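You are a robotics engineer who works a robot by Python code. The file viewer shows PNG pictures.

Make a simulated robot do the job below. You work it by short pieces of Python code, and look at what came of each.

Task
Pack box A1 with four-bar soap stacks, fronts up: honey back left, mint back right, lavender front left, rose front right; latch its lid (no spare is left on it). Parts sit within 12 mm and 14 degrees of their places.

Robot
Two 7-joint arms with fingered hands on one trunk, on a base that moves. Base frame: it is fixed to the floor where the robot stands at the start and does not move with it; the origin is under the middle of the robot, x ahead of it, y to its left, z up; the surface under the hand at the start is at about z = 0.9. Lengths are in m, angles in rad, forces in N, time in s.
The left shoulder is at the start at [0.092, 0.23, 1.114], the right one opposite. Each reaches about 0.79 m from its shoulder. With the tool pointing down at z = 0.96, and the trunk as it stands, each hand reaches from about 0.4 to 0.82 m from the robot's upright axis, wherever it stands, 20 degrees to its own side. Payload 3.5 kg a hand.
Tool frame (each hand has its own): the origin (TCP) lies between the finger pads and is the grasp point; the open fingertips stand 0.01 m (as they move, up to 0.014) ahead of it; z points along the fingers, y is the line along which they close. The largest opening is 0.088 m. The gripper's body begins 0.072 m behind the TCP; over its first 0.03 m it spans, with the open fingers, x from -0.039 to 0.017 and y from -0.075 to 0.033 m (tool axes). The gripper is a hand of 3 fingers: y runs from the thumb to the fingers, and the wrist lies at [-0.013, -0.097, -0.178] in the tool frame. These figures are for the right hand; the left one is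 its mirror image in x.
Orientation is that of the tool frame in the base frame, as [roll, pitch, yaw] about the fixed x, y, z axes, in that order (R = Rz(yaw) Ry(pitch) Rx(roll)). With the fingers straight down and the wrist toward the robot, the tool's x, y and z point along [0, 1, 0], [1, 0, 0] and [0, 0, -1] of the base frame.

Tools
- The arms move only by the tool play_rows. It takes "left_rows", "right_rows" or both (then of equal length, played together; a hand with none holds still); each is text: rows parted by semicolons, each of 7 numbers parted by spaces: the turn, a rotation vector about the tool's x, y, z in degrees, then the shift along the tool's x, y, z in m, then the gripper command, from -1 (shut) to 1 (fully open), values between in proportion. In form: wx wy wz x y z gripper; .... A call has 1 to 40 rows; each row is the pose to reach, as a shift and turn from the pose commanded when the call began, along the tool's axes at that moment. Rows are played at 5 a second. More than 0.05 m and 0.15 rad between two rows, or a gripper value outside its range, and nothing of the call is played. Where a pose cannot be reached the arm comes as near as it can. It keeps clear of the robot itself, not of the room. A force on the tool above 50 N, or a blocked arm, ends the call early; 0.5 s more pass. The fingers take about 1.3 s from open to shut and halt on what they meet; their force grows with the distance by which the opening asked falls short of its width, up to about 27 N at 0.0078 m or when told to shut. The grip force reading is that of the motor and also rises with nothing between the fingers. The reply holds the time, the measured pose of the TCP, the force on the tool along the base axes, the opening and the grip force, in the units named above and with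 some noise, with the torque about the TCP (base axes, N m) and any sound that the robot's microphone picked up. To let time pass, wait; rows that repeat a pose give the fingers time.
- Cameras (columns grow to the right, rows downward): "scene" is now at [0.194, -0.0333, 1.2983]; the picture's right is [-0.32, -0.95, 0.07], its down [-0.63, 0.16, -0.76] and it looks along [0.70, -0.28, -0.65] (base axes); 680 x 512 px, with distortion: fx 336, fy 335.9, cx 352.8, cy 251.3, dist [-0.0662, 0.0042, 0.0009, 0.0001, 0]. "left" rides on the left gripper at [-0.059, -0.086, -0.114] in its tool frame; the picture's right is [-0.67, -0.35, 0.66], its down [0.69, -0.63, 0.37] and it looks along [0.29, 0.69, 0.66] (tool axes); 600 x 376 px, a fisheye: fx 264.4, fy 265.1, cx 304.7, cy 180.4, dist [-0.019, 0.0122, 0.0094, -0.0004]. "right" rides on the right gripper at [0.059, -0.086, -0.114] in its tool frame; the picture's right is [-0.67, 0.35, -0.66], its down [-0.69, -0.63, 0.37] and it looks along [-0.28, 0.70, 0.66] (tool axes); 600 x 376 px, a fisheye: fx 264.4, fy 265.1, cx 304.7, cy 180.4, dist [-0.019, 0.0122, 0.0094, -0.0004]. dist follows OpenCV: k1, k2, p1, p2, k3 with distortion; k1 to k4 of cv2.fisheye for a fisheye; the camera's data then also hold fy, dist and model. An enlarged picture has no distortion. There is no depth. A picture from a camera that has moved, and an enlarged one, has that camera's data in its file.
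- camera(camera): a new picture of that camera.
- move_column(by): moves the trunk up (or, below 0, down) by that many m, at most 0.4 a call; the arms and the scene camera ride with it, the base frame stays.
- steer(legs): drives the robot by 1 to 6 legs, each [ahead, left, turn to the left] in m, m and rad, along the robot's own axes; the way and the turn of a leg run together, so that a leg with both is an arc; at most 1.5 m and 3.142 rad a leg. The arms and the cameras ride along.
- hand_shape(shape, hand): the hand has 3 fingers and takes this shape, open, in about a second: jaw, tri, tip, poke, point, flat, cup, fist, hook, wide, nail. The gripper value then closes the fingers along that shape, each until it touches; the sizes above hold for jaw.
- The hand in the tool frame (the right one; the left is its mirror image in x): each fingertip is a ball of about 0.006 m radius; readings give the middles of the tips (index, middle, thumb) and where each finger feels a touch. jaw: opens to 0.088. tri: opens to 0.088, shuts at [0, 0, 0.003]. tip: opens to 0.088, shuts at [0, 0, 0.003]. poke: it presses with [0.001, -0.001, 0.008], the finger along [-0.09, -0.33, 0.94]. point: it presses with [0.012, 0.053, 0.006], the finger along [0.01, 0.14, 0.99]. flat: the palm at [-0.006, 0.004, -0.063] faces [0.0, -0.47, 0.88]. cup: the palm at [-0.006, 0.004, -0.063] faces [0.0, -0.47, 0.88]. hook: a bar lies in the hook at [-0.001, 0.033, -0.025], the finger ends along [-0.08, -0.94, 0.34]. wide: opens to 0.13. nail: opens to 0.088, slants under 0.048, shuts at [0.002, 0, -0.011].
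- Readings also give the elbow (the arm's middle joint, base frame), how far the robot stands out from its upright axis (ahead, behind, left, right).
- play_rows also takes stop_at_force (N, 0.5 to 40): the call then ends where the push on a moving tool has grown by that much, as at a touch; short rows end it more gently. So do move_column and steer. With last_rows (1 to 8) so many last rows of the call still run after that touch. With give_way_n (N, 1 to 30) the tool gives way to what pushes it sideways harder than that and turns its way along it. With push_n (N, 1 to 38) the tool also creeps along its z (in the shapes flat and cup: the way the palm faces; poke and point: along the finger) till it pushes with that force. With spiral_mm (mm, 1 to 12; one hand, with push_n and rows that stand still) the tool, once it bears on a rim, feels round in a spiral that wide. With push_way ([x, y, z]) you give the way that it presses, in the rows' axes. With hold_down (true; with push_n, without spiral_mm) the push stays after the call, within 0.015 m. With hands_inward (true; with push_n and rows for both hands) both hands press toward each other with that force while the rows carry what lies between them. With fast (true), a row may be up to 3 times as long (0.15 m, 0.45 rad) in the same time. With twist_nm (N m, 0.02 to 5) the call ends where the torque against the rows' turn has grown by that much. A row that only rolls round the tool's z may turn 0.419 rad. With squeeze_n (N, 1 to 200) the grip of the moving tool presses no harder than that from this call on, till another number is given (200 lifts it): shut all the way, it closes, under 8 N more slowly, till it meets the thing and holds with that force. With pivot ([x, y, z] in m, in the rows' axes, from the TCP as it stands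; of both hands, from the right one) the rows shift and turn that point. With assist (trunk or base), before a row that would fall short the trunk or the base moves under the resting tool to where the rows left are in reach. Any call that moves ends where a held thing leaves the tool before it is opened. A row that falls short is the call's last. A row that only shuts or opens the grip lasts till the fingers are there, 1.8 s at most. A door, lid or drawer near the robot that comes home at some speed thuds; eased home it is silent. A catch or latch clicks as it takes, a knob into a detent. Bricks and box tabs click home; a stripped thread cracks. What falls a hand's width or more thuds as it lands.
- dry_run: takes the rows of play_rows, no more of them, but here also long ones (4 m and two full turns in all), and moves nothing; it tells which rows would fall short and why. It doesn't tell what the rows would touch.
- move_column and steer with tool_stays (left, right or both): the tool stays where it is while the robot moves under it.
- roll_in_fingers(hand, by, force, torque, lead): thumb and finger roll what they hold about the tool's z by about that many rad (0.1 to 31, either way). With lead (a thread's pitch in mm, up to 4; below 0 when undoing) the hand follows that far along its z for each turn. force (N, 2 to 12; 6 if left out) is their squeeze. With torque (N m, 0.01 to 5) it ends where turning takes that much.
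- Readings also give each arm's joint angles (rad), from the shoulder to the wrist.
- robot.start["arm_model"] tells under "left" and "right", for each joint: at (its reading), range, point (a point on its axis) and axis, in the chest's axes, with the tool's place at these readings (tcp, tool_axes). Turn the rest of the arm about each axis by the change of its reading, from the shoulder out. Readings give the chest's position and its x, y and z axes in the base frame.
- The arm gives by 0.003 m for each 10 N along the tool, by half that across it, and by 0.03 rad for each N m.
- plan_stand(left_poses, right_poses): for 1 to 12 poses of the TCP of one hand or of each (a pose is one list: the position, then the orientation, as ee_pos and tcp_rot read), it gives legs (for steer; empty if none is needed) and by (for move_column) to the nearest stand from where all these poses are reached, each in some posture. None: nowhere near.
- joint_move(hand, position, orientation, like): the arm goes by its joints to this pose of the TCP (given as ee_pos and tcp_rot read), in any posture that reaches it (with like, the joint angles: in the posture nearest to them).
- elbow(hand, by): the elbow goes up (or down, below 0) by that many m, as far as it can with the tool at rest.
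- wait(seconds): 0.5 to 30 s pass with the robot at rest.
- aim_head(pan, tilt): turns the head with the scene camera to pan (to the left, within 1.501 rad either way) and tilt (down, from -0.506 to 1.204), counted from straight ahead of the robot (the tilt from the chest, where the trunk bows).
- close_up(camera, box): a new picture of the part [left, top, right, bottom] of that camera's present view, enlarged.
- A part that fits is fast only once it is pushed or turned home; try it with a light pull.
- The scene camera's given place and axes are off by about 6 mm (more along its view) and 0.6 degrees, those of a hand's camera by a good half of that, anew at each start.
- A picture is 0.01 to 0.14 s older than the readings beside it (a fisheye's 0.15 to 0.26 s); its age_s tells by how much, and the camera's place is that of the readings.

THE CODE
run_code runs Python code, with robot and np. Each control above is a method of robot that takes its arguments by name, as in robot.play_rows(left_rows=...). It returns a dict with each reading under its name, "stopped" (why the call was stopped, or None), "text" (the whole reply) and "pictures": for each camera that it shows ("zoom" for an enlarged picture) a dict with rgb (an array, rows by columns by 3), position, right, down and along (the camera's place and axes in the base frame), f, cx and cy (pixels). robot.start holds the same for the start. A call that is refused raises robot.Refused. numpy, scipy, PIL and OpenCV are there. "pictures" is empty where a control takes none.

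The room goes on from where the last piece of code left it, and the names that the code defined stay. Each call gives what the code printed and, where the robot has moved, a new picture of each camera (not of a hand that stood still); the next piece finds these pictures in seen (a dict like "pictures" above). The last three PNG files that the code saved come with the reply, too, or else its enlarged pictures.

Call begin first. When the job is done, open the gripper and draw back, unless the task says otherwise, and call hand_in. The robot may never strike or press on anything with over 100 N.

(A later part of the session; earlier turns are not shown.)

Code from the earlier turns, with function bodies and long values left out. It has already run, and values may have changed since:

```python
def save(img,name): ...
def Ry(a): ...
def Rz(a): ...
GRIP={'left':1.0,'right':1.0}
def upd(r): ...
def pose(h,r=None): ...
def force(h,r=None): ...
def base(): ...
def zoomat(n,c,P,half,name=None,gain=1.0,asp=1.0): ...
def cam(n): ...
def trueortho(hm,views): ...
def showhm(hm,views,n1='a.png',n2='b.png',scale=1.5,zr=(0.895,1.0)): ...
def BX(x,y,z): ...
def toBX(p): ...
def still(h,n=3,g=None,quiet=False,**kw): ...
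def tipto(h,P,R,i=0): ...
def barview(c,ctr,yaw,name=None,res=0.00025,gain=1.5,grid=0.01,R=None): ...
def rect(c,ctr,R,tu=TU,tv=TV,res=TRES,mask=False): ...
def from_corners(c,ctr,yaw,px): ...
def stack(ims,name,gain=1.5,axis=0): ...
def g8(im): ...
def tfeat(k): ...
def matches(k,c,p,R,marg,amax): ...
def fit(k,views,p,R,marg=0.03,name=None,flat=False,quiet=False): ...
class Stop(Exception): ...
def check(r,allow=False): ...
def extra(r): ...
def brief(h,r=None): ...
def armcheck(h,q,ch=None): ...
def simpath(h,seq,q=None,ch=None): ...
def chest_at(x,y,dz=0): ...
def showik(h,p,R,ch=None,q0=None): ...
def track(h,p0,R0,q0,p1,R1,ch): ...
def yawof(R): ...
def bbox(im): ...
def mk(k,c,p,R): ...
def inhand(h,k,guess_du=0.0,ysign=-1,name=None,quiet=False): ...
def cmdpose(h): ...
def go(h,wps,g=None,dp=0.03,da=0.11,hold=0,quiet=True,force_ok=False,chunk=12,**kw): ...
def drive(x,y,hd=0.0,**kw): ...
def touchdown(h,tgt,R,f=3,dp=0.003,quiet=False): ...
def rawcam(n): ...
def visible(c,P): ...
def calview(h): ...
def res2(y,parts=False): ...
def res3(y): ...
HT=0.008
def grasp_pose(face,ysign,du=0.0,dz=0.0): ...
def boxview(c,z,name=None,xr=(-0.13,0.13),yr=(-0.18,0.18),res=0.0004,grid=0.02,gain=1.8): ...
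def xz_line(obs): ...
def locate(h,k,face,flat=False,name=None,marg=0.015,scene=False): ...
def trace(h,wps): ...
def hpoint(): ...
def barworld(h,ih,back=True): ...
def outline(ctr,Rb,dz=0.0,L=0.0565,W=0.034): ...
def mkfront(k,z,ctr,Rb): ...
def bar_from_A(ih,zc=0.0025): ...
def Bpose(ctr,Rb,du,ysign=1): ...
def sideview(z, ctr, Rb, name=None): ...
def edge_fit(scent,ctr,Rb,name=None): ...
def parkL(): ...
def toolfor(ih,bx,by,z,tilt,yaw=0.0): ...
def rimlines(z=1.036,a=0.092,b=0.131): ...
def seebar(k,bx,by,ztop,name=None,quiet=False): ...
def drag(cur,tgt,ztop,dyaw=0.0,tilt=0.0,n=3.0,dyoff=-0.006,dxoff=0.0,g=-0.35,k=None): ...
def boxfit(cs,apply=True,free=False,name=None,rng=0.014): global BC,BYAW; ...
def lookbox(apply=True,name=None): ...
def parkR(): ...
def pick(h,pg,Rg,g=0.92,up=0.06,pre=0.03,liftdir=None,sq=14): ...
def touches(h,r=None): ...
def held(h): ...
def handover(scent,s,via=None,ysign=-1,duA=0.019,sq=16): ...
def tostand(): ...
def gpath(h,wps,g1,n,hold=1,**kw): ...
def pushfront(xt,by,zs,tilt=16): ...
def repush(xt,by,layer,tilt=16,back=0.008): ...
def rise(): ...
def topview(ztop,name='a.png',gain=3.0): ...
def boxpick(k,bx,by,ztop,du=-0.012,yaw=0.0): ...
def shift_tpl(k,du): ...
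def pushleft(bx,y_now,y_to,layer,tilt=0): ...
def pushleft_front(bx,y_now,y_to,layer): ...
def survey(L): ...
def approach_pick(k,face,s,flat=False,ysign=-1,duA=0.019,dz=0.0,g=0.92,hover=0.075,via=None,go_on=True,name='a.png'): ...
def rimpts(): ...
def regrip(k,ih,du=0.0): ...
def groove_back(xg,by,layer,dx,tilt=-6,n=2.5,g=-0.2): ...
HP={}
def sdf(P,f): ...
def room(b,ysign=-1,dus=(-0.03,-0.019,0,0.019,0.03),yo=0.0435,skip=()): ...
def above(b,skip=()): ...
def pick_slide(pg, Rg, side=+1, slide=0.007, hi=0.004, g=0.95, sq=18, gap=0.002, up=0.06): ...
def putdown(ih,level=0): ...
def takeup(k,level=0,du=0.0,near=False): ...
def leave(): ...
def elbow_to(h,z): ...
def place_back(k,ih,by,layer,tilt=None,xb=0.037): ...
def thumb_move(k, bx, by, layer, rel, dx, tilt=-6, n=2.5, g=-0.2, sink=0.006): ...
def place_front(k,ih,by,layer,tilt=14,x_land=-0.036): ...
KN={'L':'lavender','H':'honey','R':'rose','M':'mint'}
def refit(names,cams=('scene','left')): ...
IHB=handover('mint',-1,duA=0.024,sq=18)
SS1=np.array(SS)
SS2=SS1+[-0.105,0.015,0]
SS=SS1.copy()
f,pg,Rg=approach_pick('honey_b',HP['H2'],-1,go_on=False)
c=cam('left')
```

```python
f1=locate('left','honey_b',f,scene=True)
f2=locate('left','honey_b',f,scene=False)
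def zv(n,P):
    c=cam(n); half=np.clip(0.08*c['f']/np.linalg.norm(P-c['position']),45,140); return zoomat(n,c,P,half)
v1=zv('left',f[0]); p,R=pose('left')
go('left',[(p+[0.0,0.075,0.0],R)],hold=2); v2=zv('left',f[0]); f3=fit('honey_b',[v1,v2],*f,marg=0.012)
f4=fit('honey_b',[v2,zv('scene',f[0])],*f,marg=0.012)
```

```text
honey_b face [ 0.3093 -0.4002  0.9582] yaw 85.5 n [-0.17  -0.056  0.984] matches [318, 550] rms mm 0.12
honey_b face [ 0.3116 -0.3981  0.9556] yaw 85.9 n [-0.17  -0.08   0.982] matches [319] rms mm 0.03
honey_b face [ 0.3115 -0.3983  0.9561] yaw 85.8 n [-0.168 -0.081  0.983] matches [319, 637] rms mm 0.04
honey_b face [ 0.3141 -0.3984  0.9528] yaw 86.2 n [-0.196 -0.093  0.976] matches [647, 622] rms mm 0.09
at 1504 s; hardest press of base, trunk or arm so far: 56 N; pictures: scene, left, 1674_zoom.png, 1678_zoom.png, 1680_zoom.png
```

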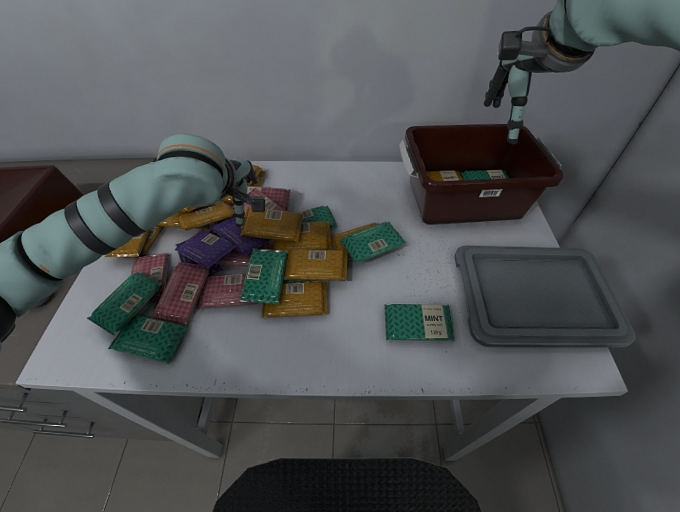

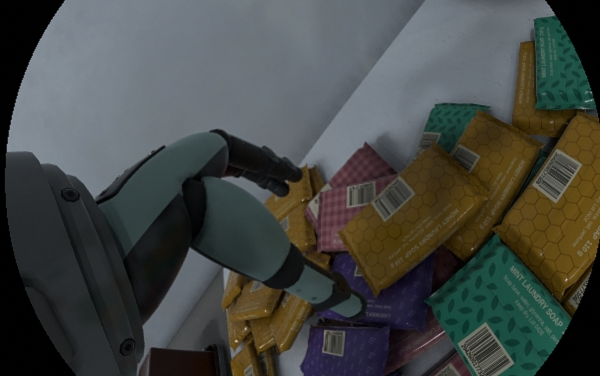

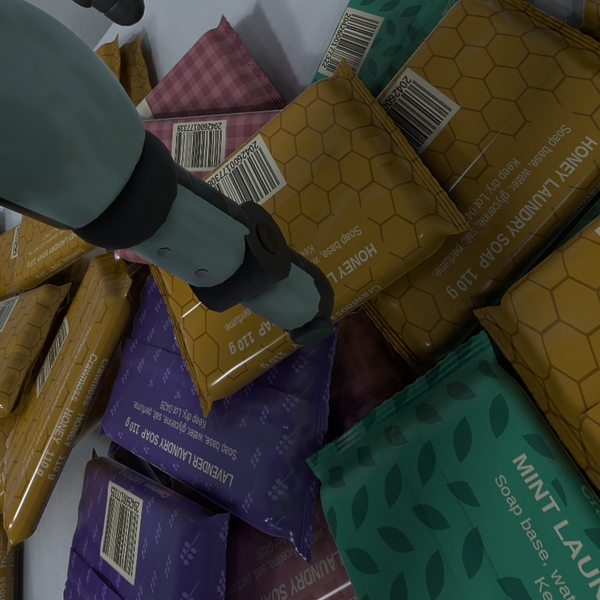

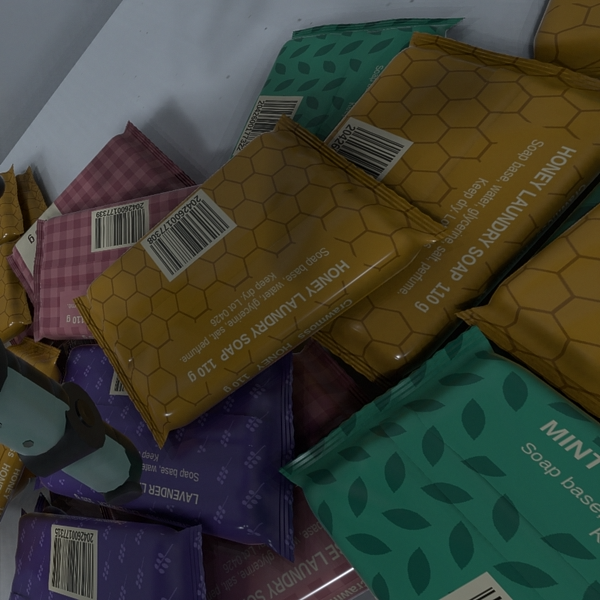

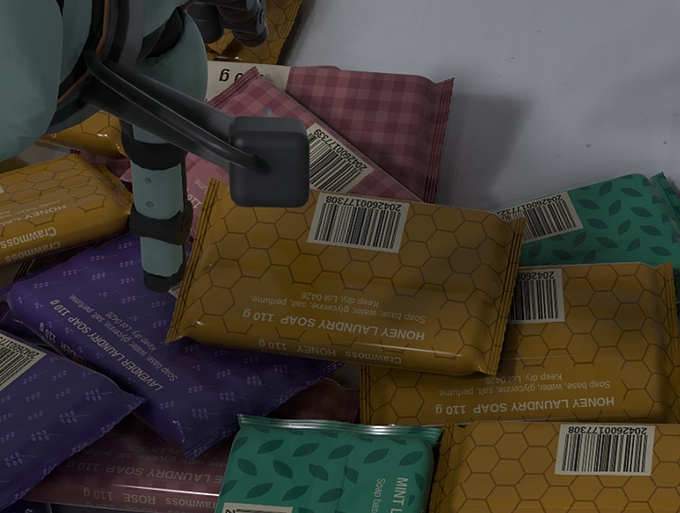

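```python
pg,Rg=grasp_pose(f3,-1,du=-0.017,dz=0.0)
go('left',[(pg-Rg[:,2]*0.06,Rg)]); pick('left',pg,Rg,g=0.90,sq=18)
IHB=handover('honey',-1,duA=0.017,sq=18); HP.pop('H2')
tostand(); putdown(IHB,0); leave()
```

```text
left p [ 0.3106 -0.415   0.9482] z [ 0.17  0.08 -0.98] y [ 0.98 -0.09  0.16] F [ 0.3 -1.   0.7] open 0.0669 gf 17.7 q [ 0.94  0.69 -0.92  1.66  0.82 -1.48  1.41] elb [ 0.01 -0.18  1.1 ] 
  > left_touch: [[-0.0049, 0.0325, 0.0042], [0.0106, 0.0331, 0.0035], [0.0002, -0.0357, 0.0023]]
lifted: opening 0.0658 [ 0.1  0.  -1.3]
in hand: centre [ 0.0168 -0.0015  0.0035] rot err deg [ 1.1 -1.1  0.1]
edge fit [ 0.0037 -0.0297] 102
B err [0.0002 0.0008 0.0001] duB -0.0192
in hand: centre [ 0.017  -0.0055  0.0009] rot err deg [0.2 1.1 0.1]
touch [[0.0043, 0.031, 0.0026], [-0.0093, 0.0311, 0.0033], [-0.0005, -0.038, 0.002]]
base [-0.2319 -0.637   0.0033] None [0.613, 0.251, 0.528, 0.48]
  > right_touch: [[0.0042, 0.0303, 0.0029], [-0.0091, 0.031, 0.0038], [-0.0003, -0.0383, 0.0021]]
at 1569 s; hardest press of base, trunk or arm so far: 56 N; pictures: scene, right, left, e.png
```

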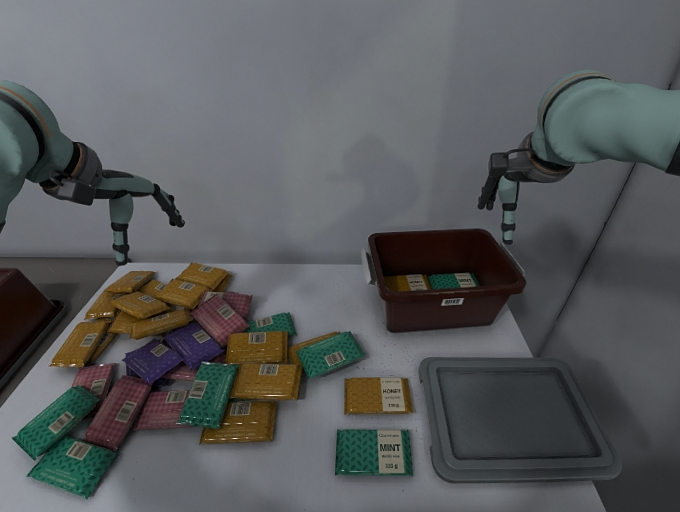

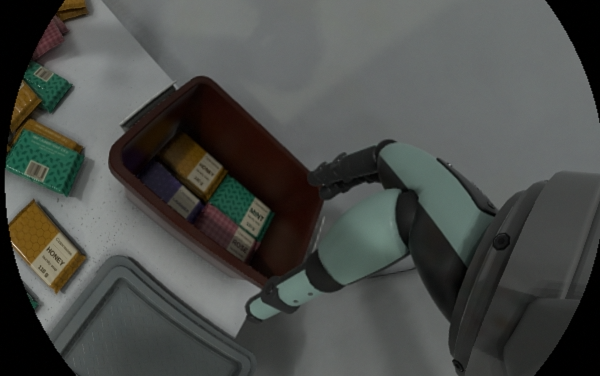

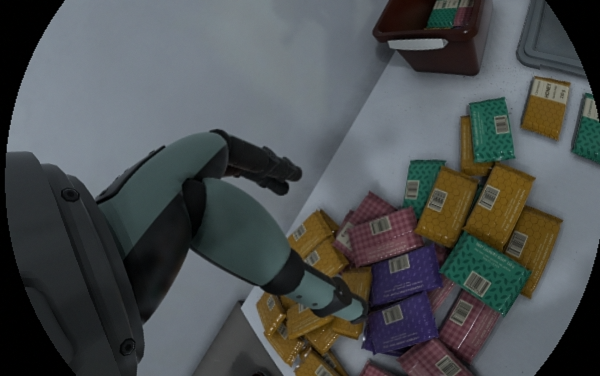

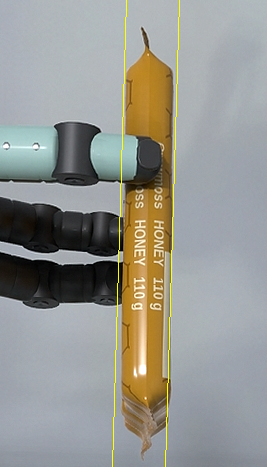

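```python
drive(-0.25,-0.48); upd(robot.aim_head(pan=0.0,tilt=0.8))
def look2(b,s=0,names=(),hover=0.075,g=0.92,side=0.07,ysign=-1):
    pg,Rg=grasp_pose(HP[b],ysign); P=HP[b][0]; out={}
    pa=P-Rg[:,2]*hover+Rg[:,0]*0.035; pb=P-Rg[:,2]*hover-Rg[:,0]*0.04
    go('left',[([pa[0],pa[1],max(pa[2]+0.05,1.08)],Rg),(pa,Rg)],g=g,hold=2); V={k:[zv('left',HP[k][0])] for k in (b,)+tuple(names)}
    go('left',[(pb,Rg)],hold=2)
    for k in V:
        V[k].append(zv('left',HP[k][0])); print(k,end=' '); f=fit(KN[k[0]]+'_b',V[k],*HP[k],marg=0.015,name='a.png' if k==b else None)
        if f is not None and np.linalg.norm(f[0]-HP[k][0])<0.02: HP[k]=f
    save(np.clip(V[b][0]['rgb']*1.6,0,255),'b.png'); save(np.clip(V[b][1]['rgb']*1.6,0,255),'c.png')
    return HP[b]
f=look2('R5',names=('L4','H6')); room('R5'); above('R5')
```

```text
base [-0.2525 -0.4708  0.0033] None [0.617, 0.242, 0.533, 0.5]
PLAN WARN left [(1, ['low arm 1.035'])] [(1, ['low arm 1.035'])] [ 0.8   0.33 -0.38  1.63  1.01 -1.57  0.38]
Traceback (most recent call last):
  File "code126", line 12, in <module>
    f=look2('R5',names=('L4','H6')); room('R5'); above('R5')
  File "code126", line 6, in look2
    go('left',[(pb,Rg)],hold=2)
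    ~~^^^^^^^^^^^^^^^^^^^^^^^^^
  File "code45", line 14, in go
    if W: print('PLAN WARN',h,W[:2],W[-1:],q.round(2)); raise Stop()
                                                        ^^^^^^^^^^^^
Stop
at 1575 s; hardest press of base, trunk or arm so far: 56 N; pictures: scene, right, left, 1739_zoom.png, 1741_zoom.png, 1743_zoom.png
```

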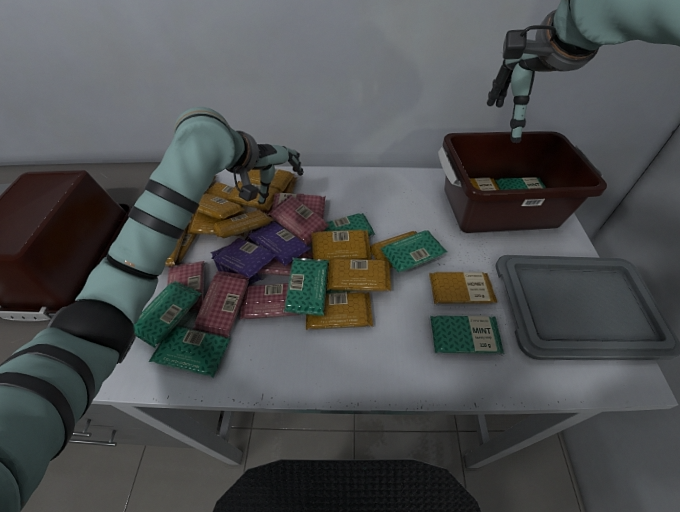

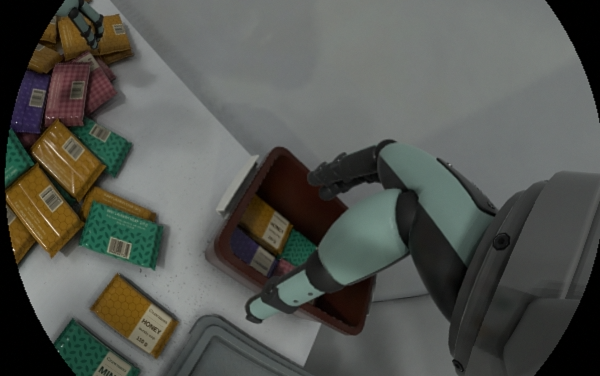

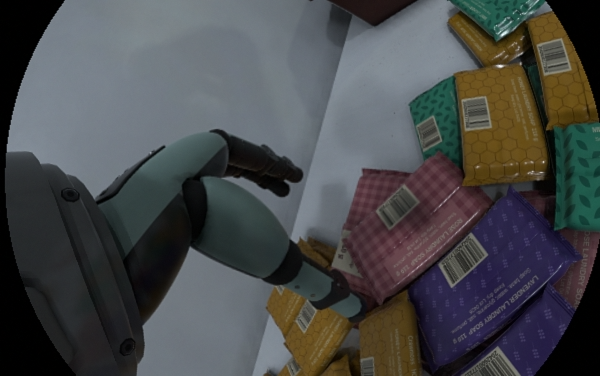

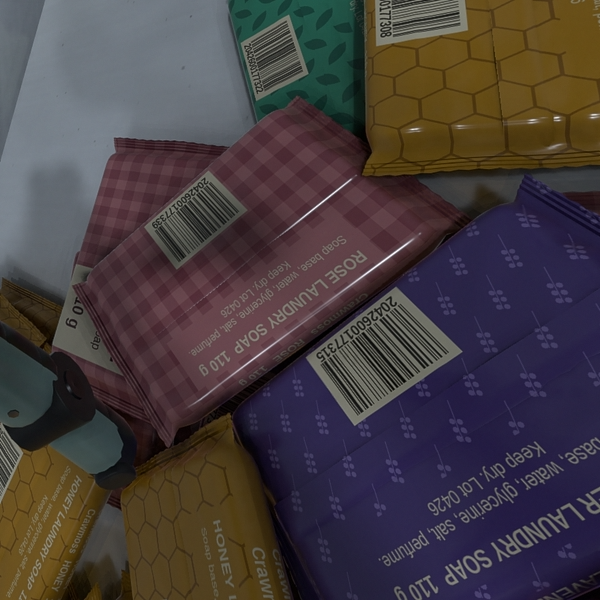

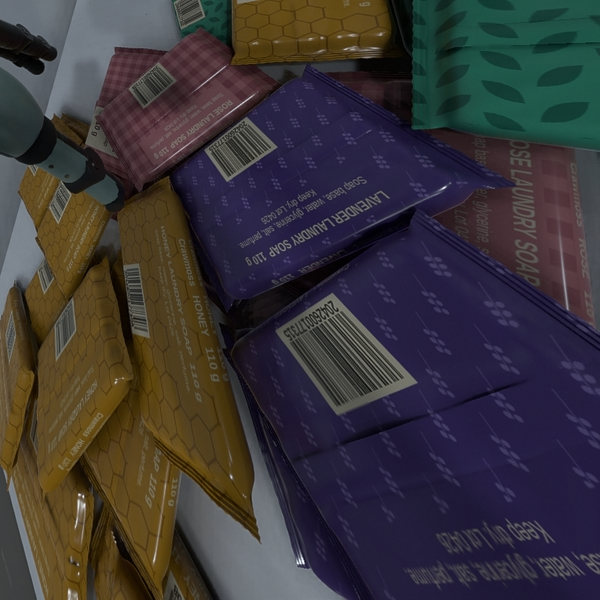

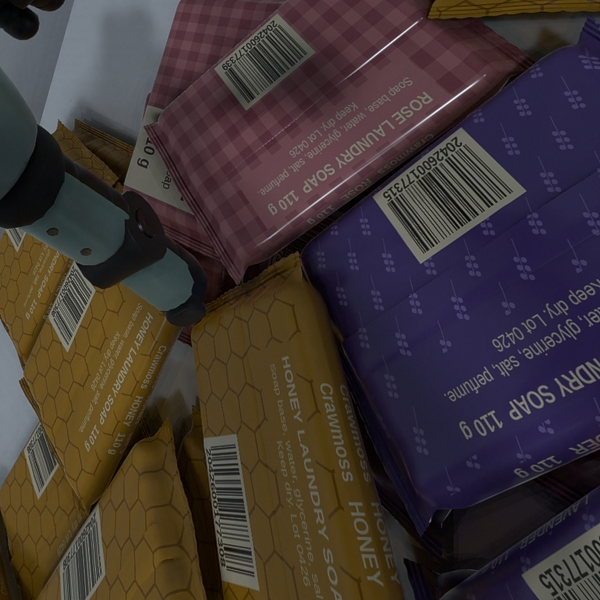

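```python
p,R=pose('left'); go('left',[(p+[0,0,0.07],R)]); elbow_to('left',1.2); brief('left')
for k in ('R5','L4'): 
    f=locate('left',KN[k[0]]+'_b',HP[k])
drive(-0.25,-0.45)
f=look2('H6',names=('H8','H9','L4','L3'))
def clear(b,pg,Rg,yo=(0.0425,0.0425),skip=()):
    o=[]
    for nm,loc in (('idx',[-0.005,yo[0],0.003]),('mid',[0.0095,yo[0],0.003]),('thb',[0,-yo[1],0.003])):
        ts=np.linspace(0,0.04,9); P=np.array([pg+Rg@(np.array(loc)+[0,np.sign(loc[1])*0.1*t,-t]) for t in ts])
        o.append(min((float((sdf(P,f)-0.006-0.04*ts).min()),k) for k,f in HP.items() if k!=b and k not in skip))
    return o
for du in (-0.024,-0.028,-0.032,-0.036):
    for lean in (-10,0,10):
        pg,Rg=grasp_pose(HP['H6'],-1,du=du); Rg=Rg@Ry(lean); print(du,lean,[(round(a*1000,1),k) for a,k in clear('H6',pg,Rg)])
```

```text
left p [ 0.3716 -0.341   1.0889] z [ 0.22  0.03 -0.97] y [ 0.75 -0.65  0.15] F [ 0.3 -0.1 -0.2] open 0.0832 gf 0.0 q [ 1.26  0.86 -0.91  1.5   1.46 -1.17  0.44] elb [ 0.05 -0.08  1.2 ] 
rose_b face [ 0.3634 -0.3649  0.9412] yaw 50.2 n [-0.212 -0.04   0.976] matches [515] rms mm 0.03
lavender_b face [ 0.3032 -0.3316  0.941 ] yaw 48.0 n [ 0.131 -0.125  0.984] matches [522] rms mm 0.05
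base [-0.2512 -0.4567  0.0113] None [0.679, 0.243, 0.464, 0.5]
H6 honey_b face [ 0.3504 -0.248   0.9455] yaw 121.7 n [0.343 0.106 0.933] matches [611, 282] rms mm 0.09
H8 honey_b face [ 0.451  -0.2488  0.934 ] yaw 72.5 n [-0.001  0.007  1.   ] matches [654, 581] rms mm 0.11
H9 honey_b face [ 0.4069 -0.173   0.943 ] yaw 65.3 n [ 0.359 -0.174  0.917] matches [449, 103] rms mm 0.13
L4 lavender_b face [ 0.3055 -0.33    0.9394] yaw 48.2 n [ 0.13  -0.097  0.987] matches [453, 410] rms mm 0.06
L3 lavender_b face [ 0.2623 -0.2666  0.943 ] yaw 55.2 n [0.124 0.189 0.974] matches [409, 351] rms mm 0.06
-0.024 -10 [(7.2, 'H8'), (-1.4, 'H9'), (4.0, 'L4')]
-0.024 0 [(5.4, 'H8'), (0.3, 'H9'), (3.9, 'L4')]
-0.024 10 [(3.1, 'H8'), (1.8, 'H9'), (3.9, 'L4')]
-0.028 -10 [(4.2, 'H8'), (1.0, 'H9'), (4.2, 'L4')]
-0.028 0 [(2.6, 'H8'), (2.7, 'H9'), (4.2, 'L4')]
-0.028 10 [(0.3, 'H8'), (4.2, 'H9'), (4.2, 'L4')]
-0.032 -10 [(1.2, 'H8'), (3.4, 'H9'), (4.5, 'L4')]
-0.032 0 [(-0.4, 'H8'), (5.1, 'H9'), (4.4, 'L4')]
-0.032 10 [(-2.2, 'H8'), (6.6, 'H9'), (4.4, 'L4')]
-0.036 -10 [(-1.8, 'H8'), (5.8, 'H9'), (4.7, 'L4')]
-0.036 0 [(-3.4, 'H8'), (7.1, 'H8'), (4.6, 'L4')]
-0.036 10 [(-4.9, 'H8'), (5.3, 'H8'), (4.6, 'L4')]
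at 1585 s; hardest press of base, trunk or arm so far: 56 N; pictures: scene, right, left, a.png, b.png, c.png
```

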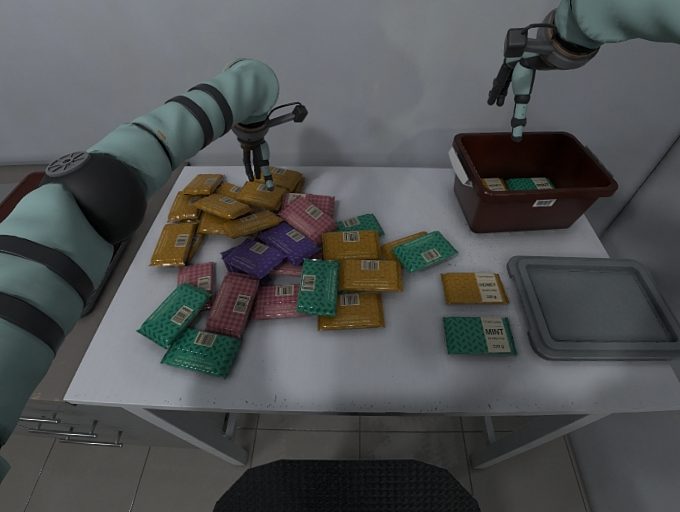

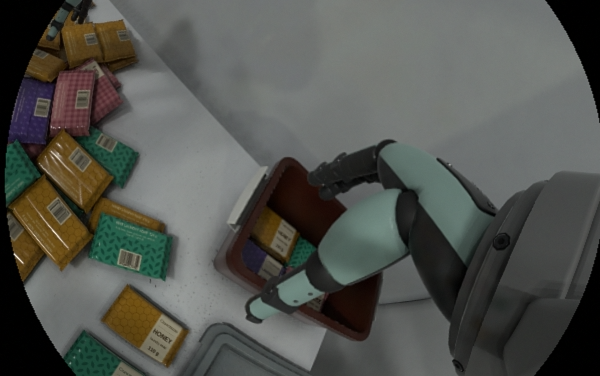

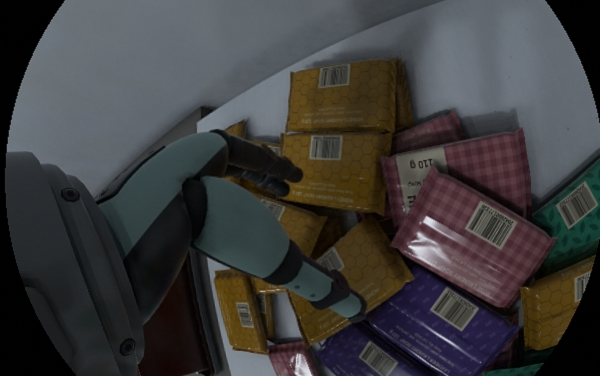

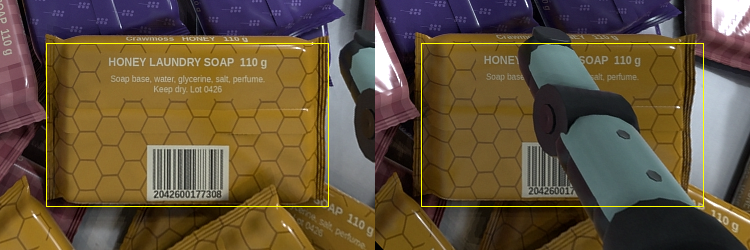

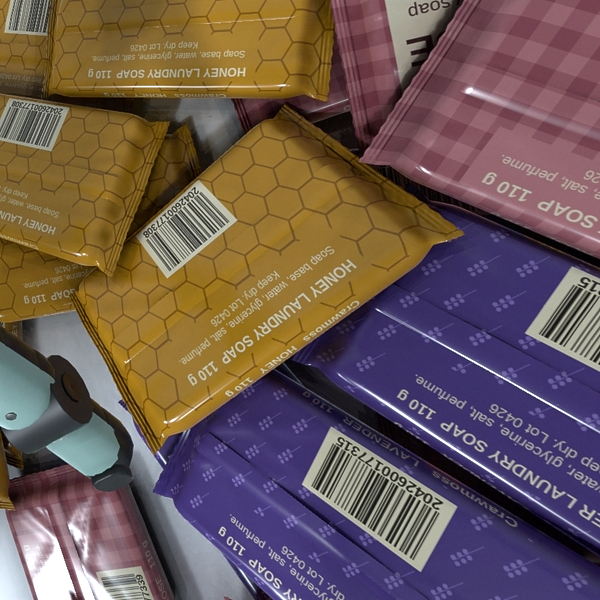

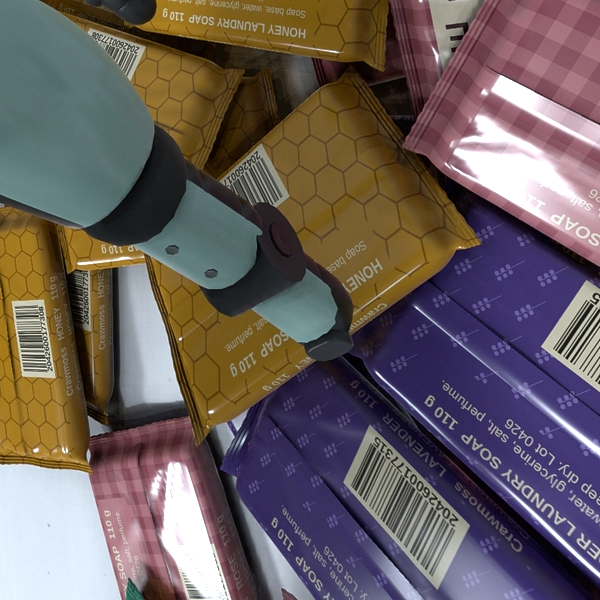

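```python
pg,Rg=grasp_pose(HP['H6'],-1,du=-0.028,dz=0.0005)
pick_slide(pg,Rg,side=+1,slide=0.003,hi=0.003,g=0.88,gap=0.0025,up=0.001)
p,R=pose('left'); go('left',[(p-Rg[:,1]*0.02+[0,0,0.004],Rg)],dp=0.004); print(touches('left'),force('left'))
p,R=pose('left'); go('left',[(p+[0,0,0.06],Rg)],dp=0.008,hold=1); print(held('left'),touches('left'))
```

```text
down [ 0.0003 -0.0046 -0.0014] False [None, None, None]
slid [ 0.0013 -0.01    0.0009] False [None, [0.0102, 0.0421, 0.0037], None]
touch [[-0.005, 0.0354, 0.0046], [0.0097, 0.0346, 0.0046], [0.0007, -0.0346, 0.0041]]
[[-0.0054, 0.0354, 0.0052], [0.009, 0.0357, 0.0044], [0.0002, -0.0335, 0.0034]] [-0.5921 -0.097  -0.1   ]
True [[-0.0045, 0.0344, 0.0041], [0.0088, 0.0349, 0.0043], [-0.001, -0.0344, 0.0044]]
at 1596 s; hardest press of base, trunk or arm so far: 56 N; pictures: scene, left
```

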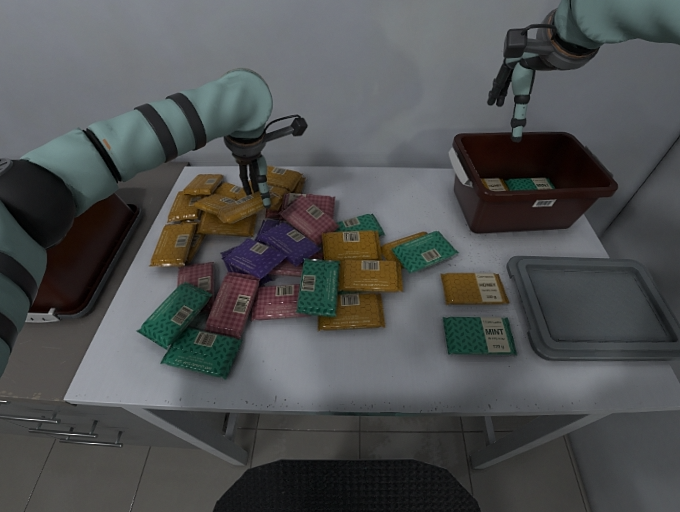

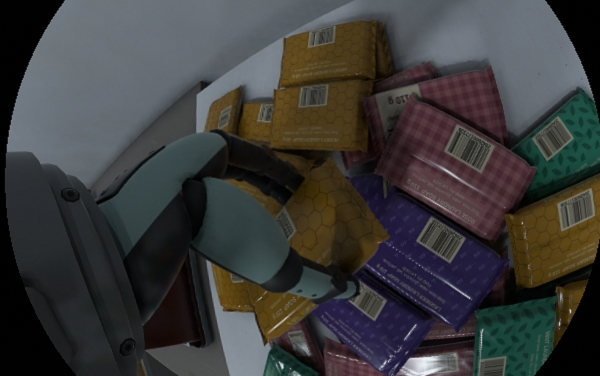

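```python
IHB=handover('honey',-1,duA=0.028,sq=18); HP.pop('H6')
tostand(); putdown(IHB,1); leave()
```

```text
in hand: centre [ 0.025  -0.0001  0.0054] rot err deg [ 0.5 -5.9 -1.4]
edge fit [ 0.0033 -0.0373] 102
B err [ 0.0005 -0.0017 -0.0011] duB -0.0110
in hand: centre [0.0087 0.0014 0.0036] rot err deg [-0.5  0.   0.5]
touch [[0.0041, 0.0371, 0.0034], [-0.0081, 0.037, 0.0026], [0.0005, -0.03, 0.0036]]
base [-0.2341 -0.6351  0.0023] None [0.609, 0.253, 0.554, 0.485]
  > right_touch: [[0.0044, 0.0373, 0.0025], [-0.0092, 0.0365, 0.0044], [0.0007, -0.0309, 0.0028]]
at 1639 s; hardest press of base, trunk or arm so far: 56 N; pictures: scene, right, left, e.png
```

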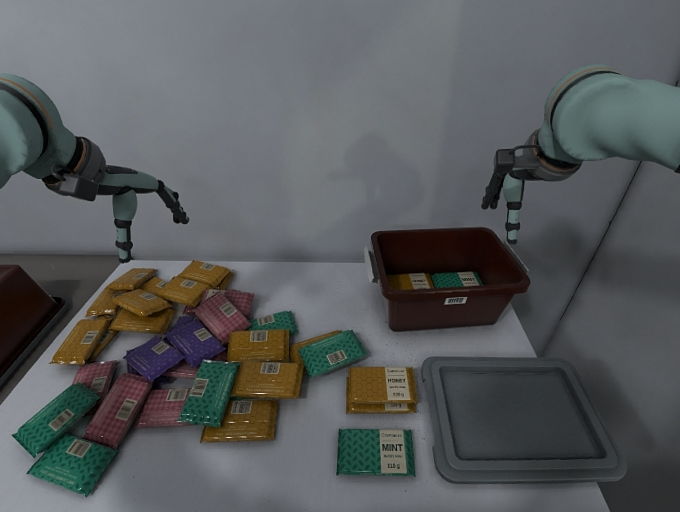

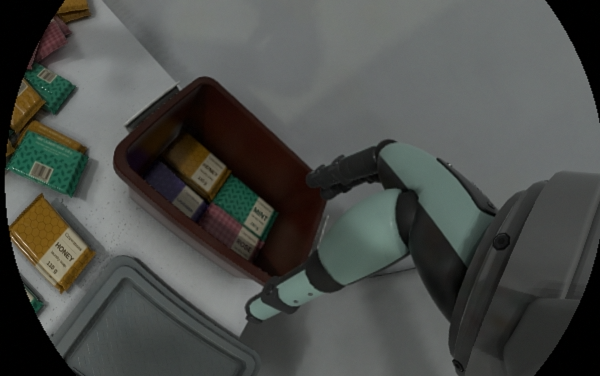

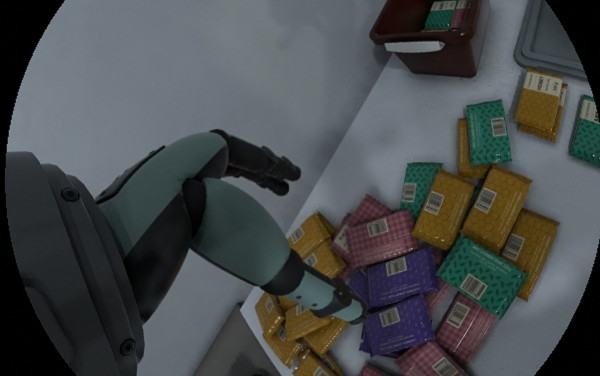

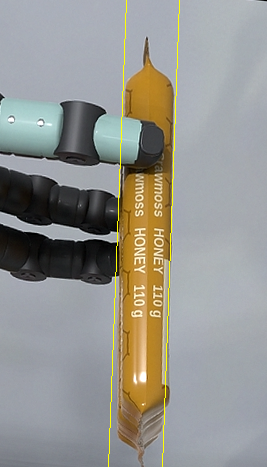

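```python
drive(-0.30,-0.52); upd(robot.aim_head(pan=0.2,tilt=0.8)); elbow_to('left',1.22)
r=upd(robot.hand_shape(shape='wide',hand='left')); GRIP['left']=1.0
for g in (1.0,0.9,0.8,0.74,0.66):
    r=still('left',4,g=g,quiet=True); print(g,r['left_opening'],np.round(r['left_fingertips'],4).tolist())
still('left',4,g=0.92,quiet=True)
def gp_long(face,dv=0.0,ztip=-0.008):
    p,R=face; z=-R[:,2]; y=R[:,0]; x=np.cross(y,z)
    return p+z*(HT-ztip)+R[:,1]*dv, np.stack([x,y,z],1)
pg,Rg=gp_long(HP['L4']); showik('left',pg,Rg); pg,Rg=gp_long(HP['L3']); showik('left',pg,Rg)
```

```text
base [-0.297  -0.5216  0.0053] None [0.61, 0.264, 0.556, 0.506]
1.0 0.1289 [[-0.0051, 0.0698, -0.0124], [0.0101, 0.0716, -0.011], [-0.0006, -0.0712, -0.0131]]
0.9 0.1239 [[-0.0056, 0.067, -0.0095], [0.0101, 0.0678, -0.0074], [-0.0002, -0.0679, -0.0101]]
0.8 0.1175 [[-0.0045, 0.0645, -0.0072], [0.008, 0.0639, -0.006], [0.0007, -0.0651, -0.0071]]
0.74 0.1139 [[-0.0054, 0.0622, -0.0066], [0.0086, 0.0629, -0.005], [0.0, -0.0624, -0.006]]
0.66 0.1086 [[-0.0051, 0.0589, -0.0027], [0.0095, 0.0596, -0.0022], [-0.0002, -0.0593, -0.0038]]
left [ 0.3  -0.33  0.92] q [ 1.48  0.53 -1.62  1.07  1.6  -1.74  2.29] e 0.000 elb [ 0.05 -0.24  1.2 ] []
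left [ 0.26 -0.27  0.93] q [ 1.43  0.89 -1.59  1.43  1.66 -1.55  2.37] e 0.000 elb [ 0.01 -0.13  1.23] []
at 1652 s; hardest press of base, trunk or arm so far: 56 N; pictures: scene, right, left
```

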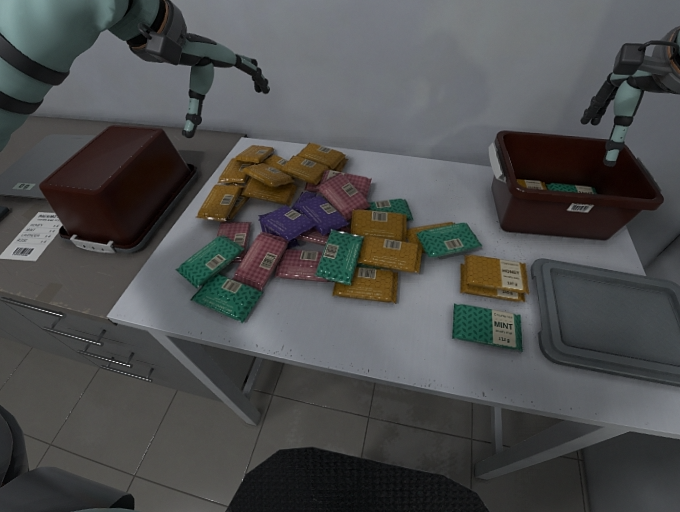

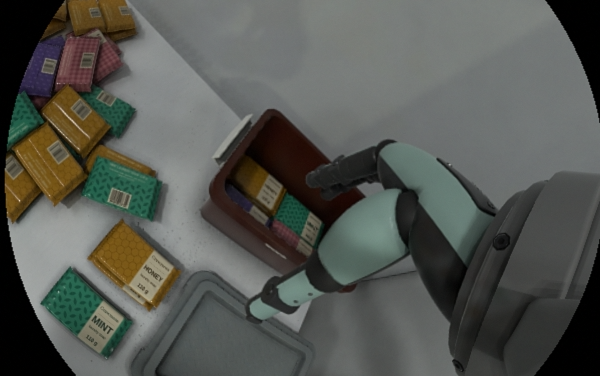

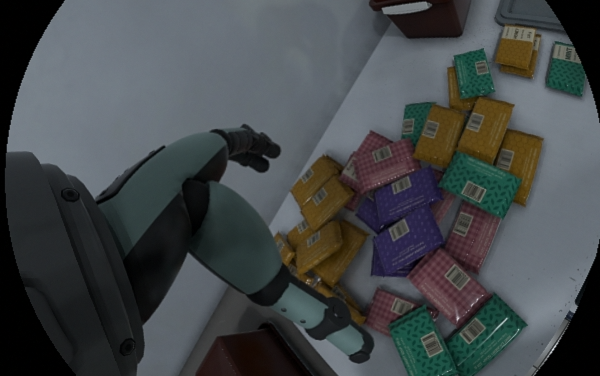

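```python
HP['H10']=(np.array([0.305,-0.462,0.934]),Rz(92))
pg,Rg=gp_long(HP['L4'],dv=-0.012,ztip=-0.0057)
pa=pg-Rg[:,2]*0.09+Rg[:,0]*0.03; pb=pg-Rg[:,2]*0.09-Rg[:,0]*0.04
go('left',[([pa[0],pa[1],1.09],Rg),(pa,Rg)],hold=2); names=('L4','L3','M5','H10','R5'); V={k:[zv('left',HP[k][0])] for k in names}
go('left',[(pb,Rg)],hold=2)
for k in V:
    V[k].append(zv('left',HP[k][0])); print(k,end=' '); f=fit(KN[k[0]]+'_b',V[k],*HP[k],marg=0.015)
    if f is not None and np.linalg.norm(f[0]-HP[k][0])<0.02: HP[k]=f
save(np.clip(V['L4'][0]['rgb']*1.8,0,255),'b.png'); save(np.clip(V['L4'][1]['rgb']*1.8,0,255),'c.png')
for dv in (0,-0.006,-0.012,-0.018):
    pg,Rg=gp_long(HP['L4'],dv=dv,ztip=0.003); print(dv,[(round(a*1000,1),k) for a,k in clear('L4',pg,Rg,yo=(0.068,0.068))])
```

```text
L4 lavender_b face [ 0.3046 -0.3296  0.9386] yaw 47.6 n [ 0.126 -0.105  0.986] matches [712, 329] rms mm 0.07
L3 lavender_b face [ 0.2623 -0.266   0.9434] yaw 54.6 n [0.099 0.179 0.979] matches [424, 222] rms mm 0.08
M5 mint_b face [ 0.1992 -0.3968  0.9397] yaw 177.5 n [-0.037 -0.099  0.994] matches [206, 0] rms mm 0.03
H10 honey_b face [ 0.2995 -0.4562  0.9309] yaw 97.6 n [-0.261 -0.085  0.962] matches [241, 334] rms mm 0.08
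R5 rose_b face [ 0.365  -0.3639  0.9416] yaw 48.3 n [-0.208 -0.012  0.978] matches [539, 344] rms mm 0.10
0 [(20.5, 'R5'), (28.4, 'L3'), (-5.1, 'M5')]
-0.006 [(14.5, 'R5'), (28.9, 'R5'), (-0.6, 'M5')]
-0.012 [(8.5, 'R5'), (23.0, 'R5'), (3.9, 'M5')]
-0.018 [(2.6, 'R5'), (17.0, 'R5'), (6.0, 'H10')]
at 1658 s; hardest press of base, trunk or arm so far: 56 N; pictures: scene, left, b.png, c.png
```

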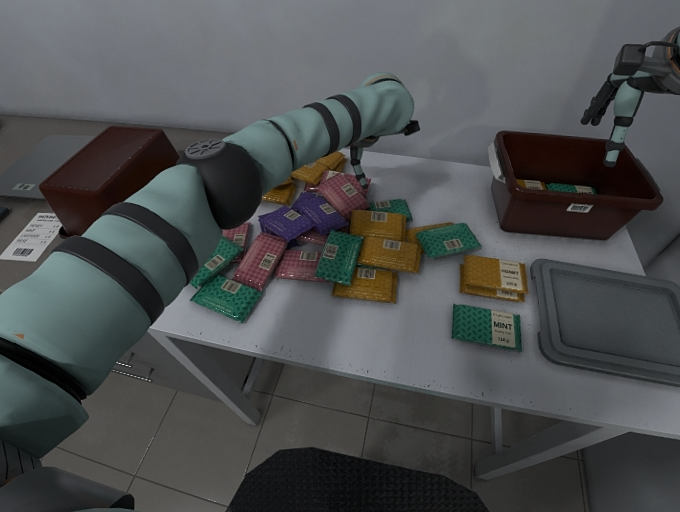

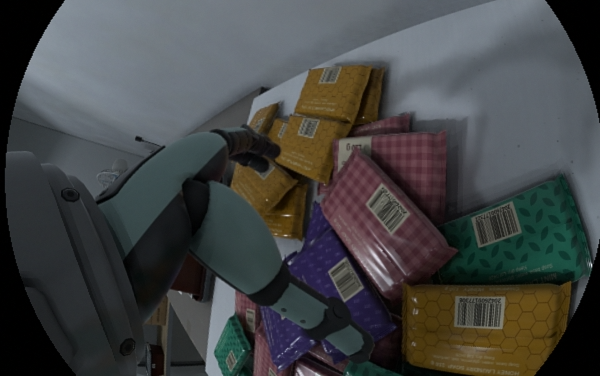

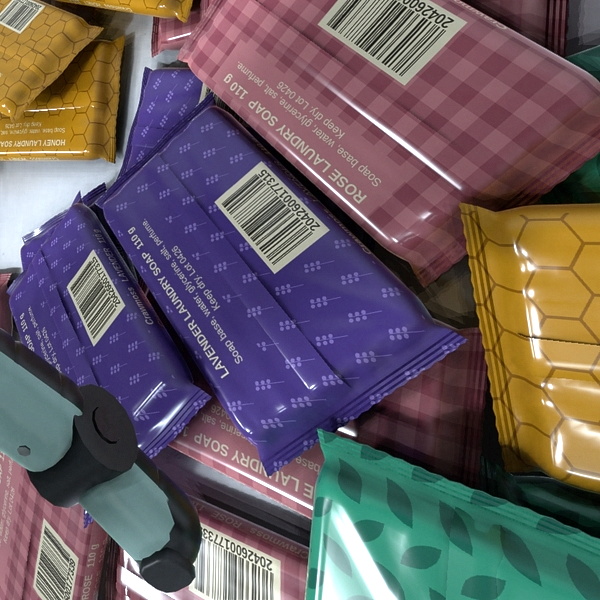

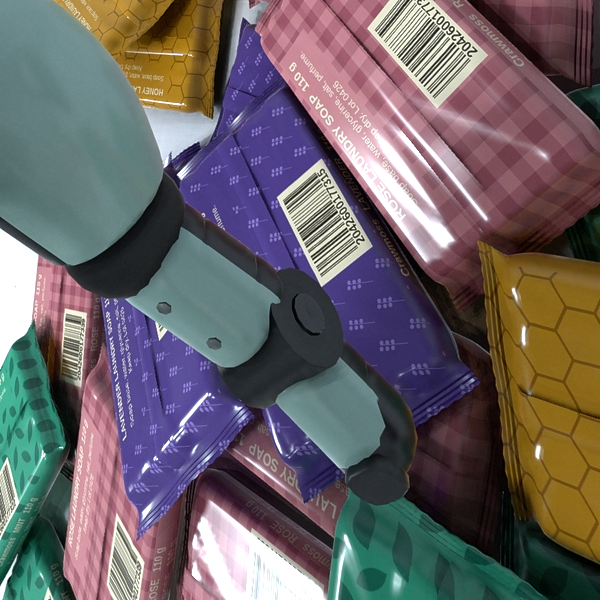

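```python
pg,Rg=gp_long(HP['L4'],dv=-0.013,ztip=-0.0057)
go('left',[(pg-Rg[:,2]*0.06,Rg),(pg-Rg[:,2]*0.025,Rg)],g=0.94,hold=2)
r=go('left',[(pg,Rg)],dp=0.004,stop_at_force=2.5); print((Rg.T@(pose('left')[0]-pg)).round(4),r['stopped'],touches('left'))
if (pg-pose('left')[0])@Rg[:,2]<0.0025:
    r=still('left',3,g=-1,squeeze_n=14); print(np.round(r['left_fingertips'],4).tolist())
    if 0.105<r['left_opening']<0.118:
        r=go('left',[(pose('left')[0]+[0,0,0.012],Rg)],dp=0.004,hold=1,quiet=False)
```

```text
[-0.0013  0.0007 -0.0009] None [None, None, None]
left p [ 0.3143 -0.3386  0.9248] z [-0.13  0.1  -0.99] y [ 0.68  0.73 -0.02] F [ 0.6 -0.4  4.2] open 0.1091 gf 4.8 q [ 1.31  0.47 -1.24  1.01  1.37 -1.94  2.22] elb [ 0.04 -0.24  1.16] 
  > left_touch: [[-0.0058, 0.0557, -0.0025], [0.0095, 0.056, -0.0025], [-0.0008, -0.0593, -0.0017]]
[[-0.0049, 0.0598, -0.0044], [0.0087, 0.0604, -0.0029], [-0.0003, -0.062, -0.0052]]
left p [ 0.315  -0.3393  0.937 ] z [-0.13  0.1  -0.99] y [ 0.68  0.74 -0.01] F [ 0.5 -0.9  2.7] open 0.0978 gf 4.9 q [ 1.33  0.48 -1.23  1.02  1.39 -1.97  2.23] elb [ 0.04 -0.24  1.17] STOP stopped in row 4 (left hand): the held thing left the tool; the commanded pose is now the 
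right p [ 0.249  -0.742   1.1983] z [-0. -0. -1.] y [ 1. -0. -0.] F [ 0.6 -0.6 -1.1] open 0.085 gf 0.0 q [ 1.97  1.28 -1.61  1.77  1.85 -1.35  1.37] elb [-0.06 -0.95  1.37] STOP stopped in row 4 (left hand): the held thing left the tool; the commanded pose is now the 
  > left_touch: [[-0.005, 0.0482, 0.0045], [0.0086, 0.0491, 0.0057], [-0.0003, -0.0521, 0.0021]]
Traceback (most recent call last):
  File "code132", line 7, in <module>
    r=go('left',[(pose('left')[0]+[0,0,0.012],Rg)],dp=0.004,hold=1,quiet=False)
  File "code45", line 23, in go
    r=upd(robot.play_rows(**rows,**kw)); CMD.pop(h,None); check(r,allow='stop_at_force' in kw)
                                                          ~~~~~^^^^^^^^^^^^^^^^^^^^^^^^^^^^^^^
  File "code38", line 8, in check
    extra(r); raise Stop()
              ^^^^^^^^^^^^
Stop
at 1665 s; hardest press of base, trunk or arm so far: 56 N; pictures: scene, left
```

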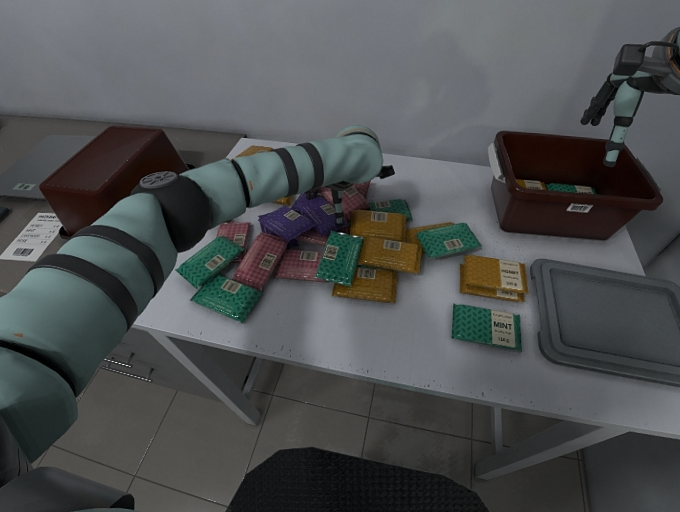

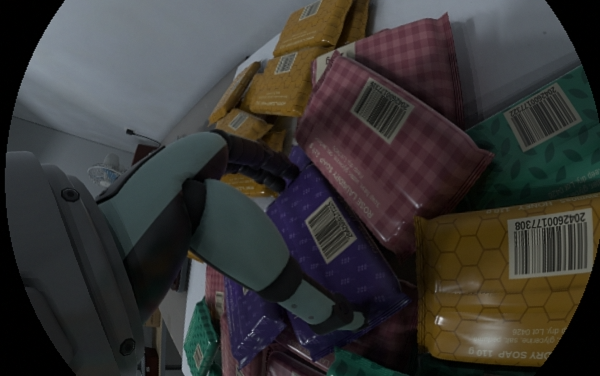

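```python
p,R=pose('left'); gpath('left',(p+[0,0,0.002],R),0.94,3,hold=3); print(touches('left'))
go('left',[(pg-Rg[:,2]*0.05+Rg[:,0]*0.03,Rg)],dp=0.01,hold=2)
for k in ('L4','L3','R5'):
    print(HP[k][0].round(4),end=' '); f=locate('left',KN[k[0]]+'_b',HP[k])
    if f is not None and k=='L4': HP[k]=f
c=cam('left'); z=zoomat('left',c,HP['L4'][0],130,name='b.png',gain=1.8)
```

```text
[None, None, None]
[ 0.3046 -0.3296  0.9386] lavender_b face [ 0.304  -0.3329  0.9384] yaw 46.4 n [ 0.114 -0.099  0.989] matches [719] rms mm 0.04
[ 0.2623 -0.266   0.9434] lavender_b face [ 0.2622 -0.2661  0.9423] yaw 54.5 n [0.121 0.171 0.978] matches [189] rms mm 0.05
[ 0.365  -0.3639  0.9416] rose_b face [ 0.3656 -0.3646  0.9403] yaw 48.5 n [-0.215 -0.023  0.976] matches [556] rms mm 0.03
at 1668 s; hardest press of base, trunk or arm so far: 56 N; pictures: scene, left, b.png
```

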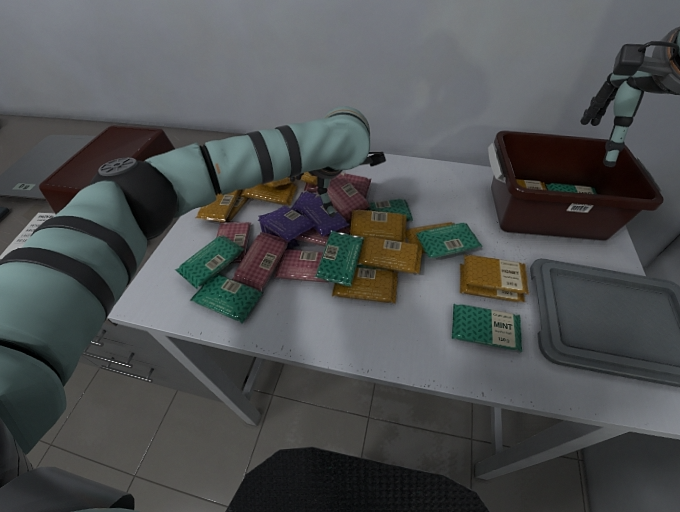

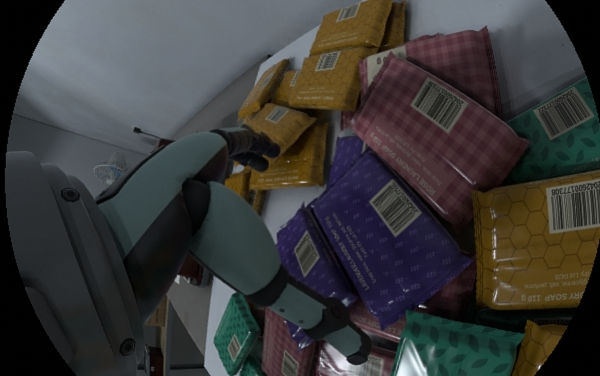

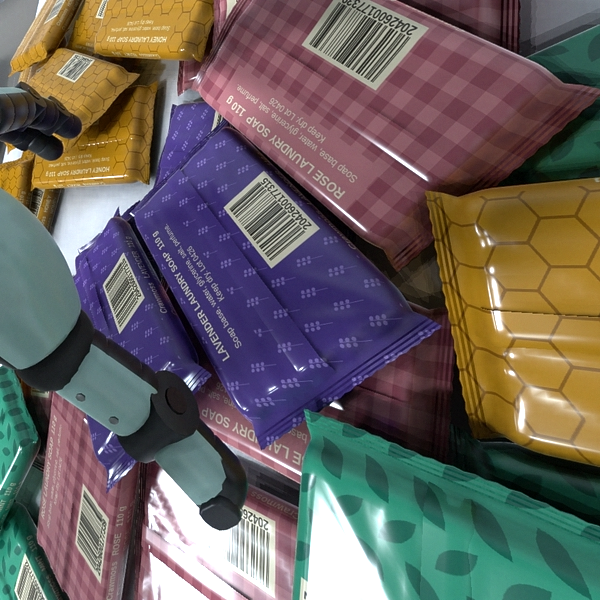

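```python
pg,Rg=gp_long(HP['L4'],dv=-0.014,ztip=-0.0057-0.0055)
go('left',[(pg-Rg[:,2]*0.05,Rg),(pg-Rg[:,2]*0.025,Rg)],g=0.96,hold=2)
r=go('left',[(pg,Rg)],dp=0.004,stop_at_force=2.5); print((Rg.T@(pose('left')[0]-pg)).round(4),r['stopped'],touches('left'))
if (pg-pose('left')[0])@Rg[:,2]<0.003:
    r=still('left',3,g=-1,squeeze_n=14); print(np.round(r['left_fingertips'],4).tolist())
    if 0.10<r['left_opening']<0.12:
        r=go('left',[(pose('left')[0]+[0,0,0.008],Rg)],dp=0.003,hold=1,quiet=False); print(np.round(r['left_fingertips'],4).tolist())
```

```text
[ 0.0007 -0.0024  0.0014] None [None, None, None]
left p [ 0.311  -0.3403  0.917 ] z [-0.11  0.1  -0.99] y [ 0.69  0.73 -0.  ] F [-0.   0.3  3.4] open 0.1136 gf 14.0 q [ 1.29  0.48 -1.23  1.04  1.33 -1.93  2.24] elb [ 0.03 -0.24  1.15] 
  > left_touch: [[-0.0049, 0.0583, -0.0101], [0.0092, 0.0594, -0.0078], [-0.0001, -0.0584, -0.0086]]
[[-0.0049, 0.063, -0.0061], [0.0094, 0.0616, -0.0042], [0.0, -0.0645, -0.0067]]
left p [ 0.3109 -0.3415  0.9268] z [-0.11  0.09 -0.99] y [ 0.69  0.73 -0.01] F [ 0.4 -0.6  5.1] open 0.1094 gf 13.6 q [ 1.3   0.48 -1.22  1.06  1.35 -1.95  2.24] elb [ 0.04 -0.23  1.15] 
  > left_touch: [[-0.0052, 0.0554, -0.0075], [0.0092, 0.055, -0.0067], [-0.0002, -0.0578, -0.002]]
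[[-0.0046, 0.0598, -0.0045], [0.0088, 0.0569, -0.0015], [0.0003, -0.0611, -0.0049]]
at 1674 s; hardest press of base, trunk or arm so far: 56 N; pictures: scene, left
```

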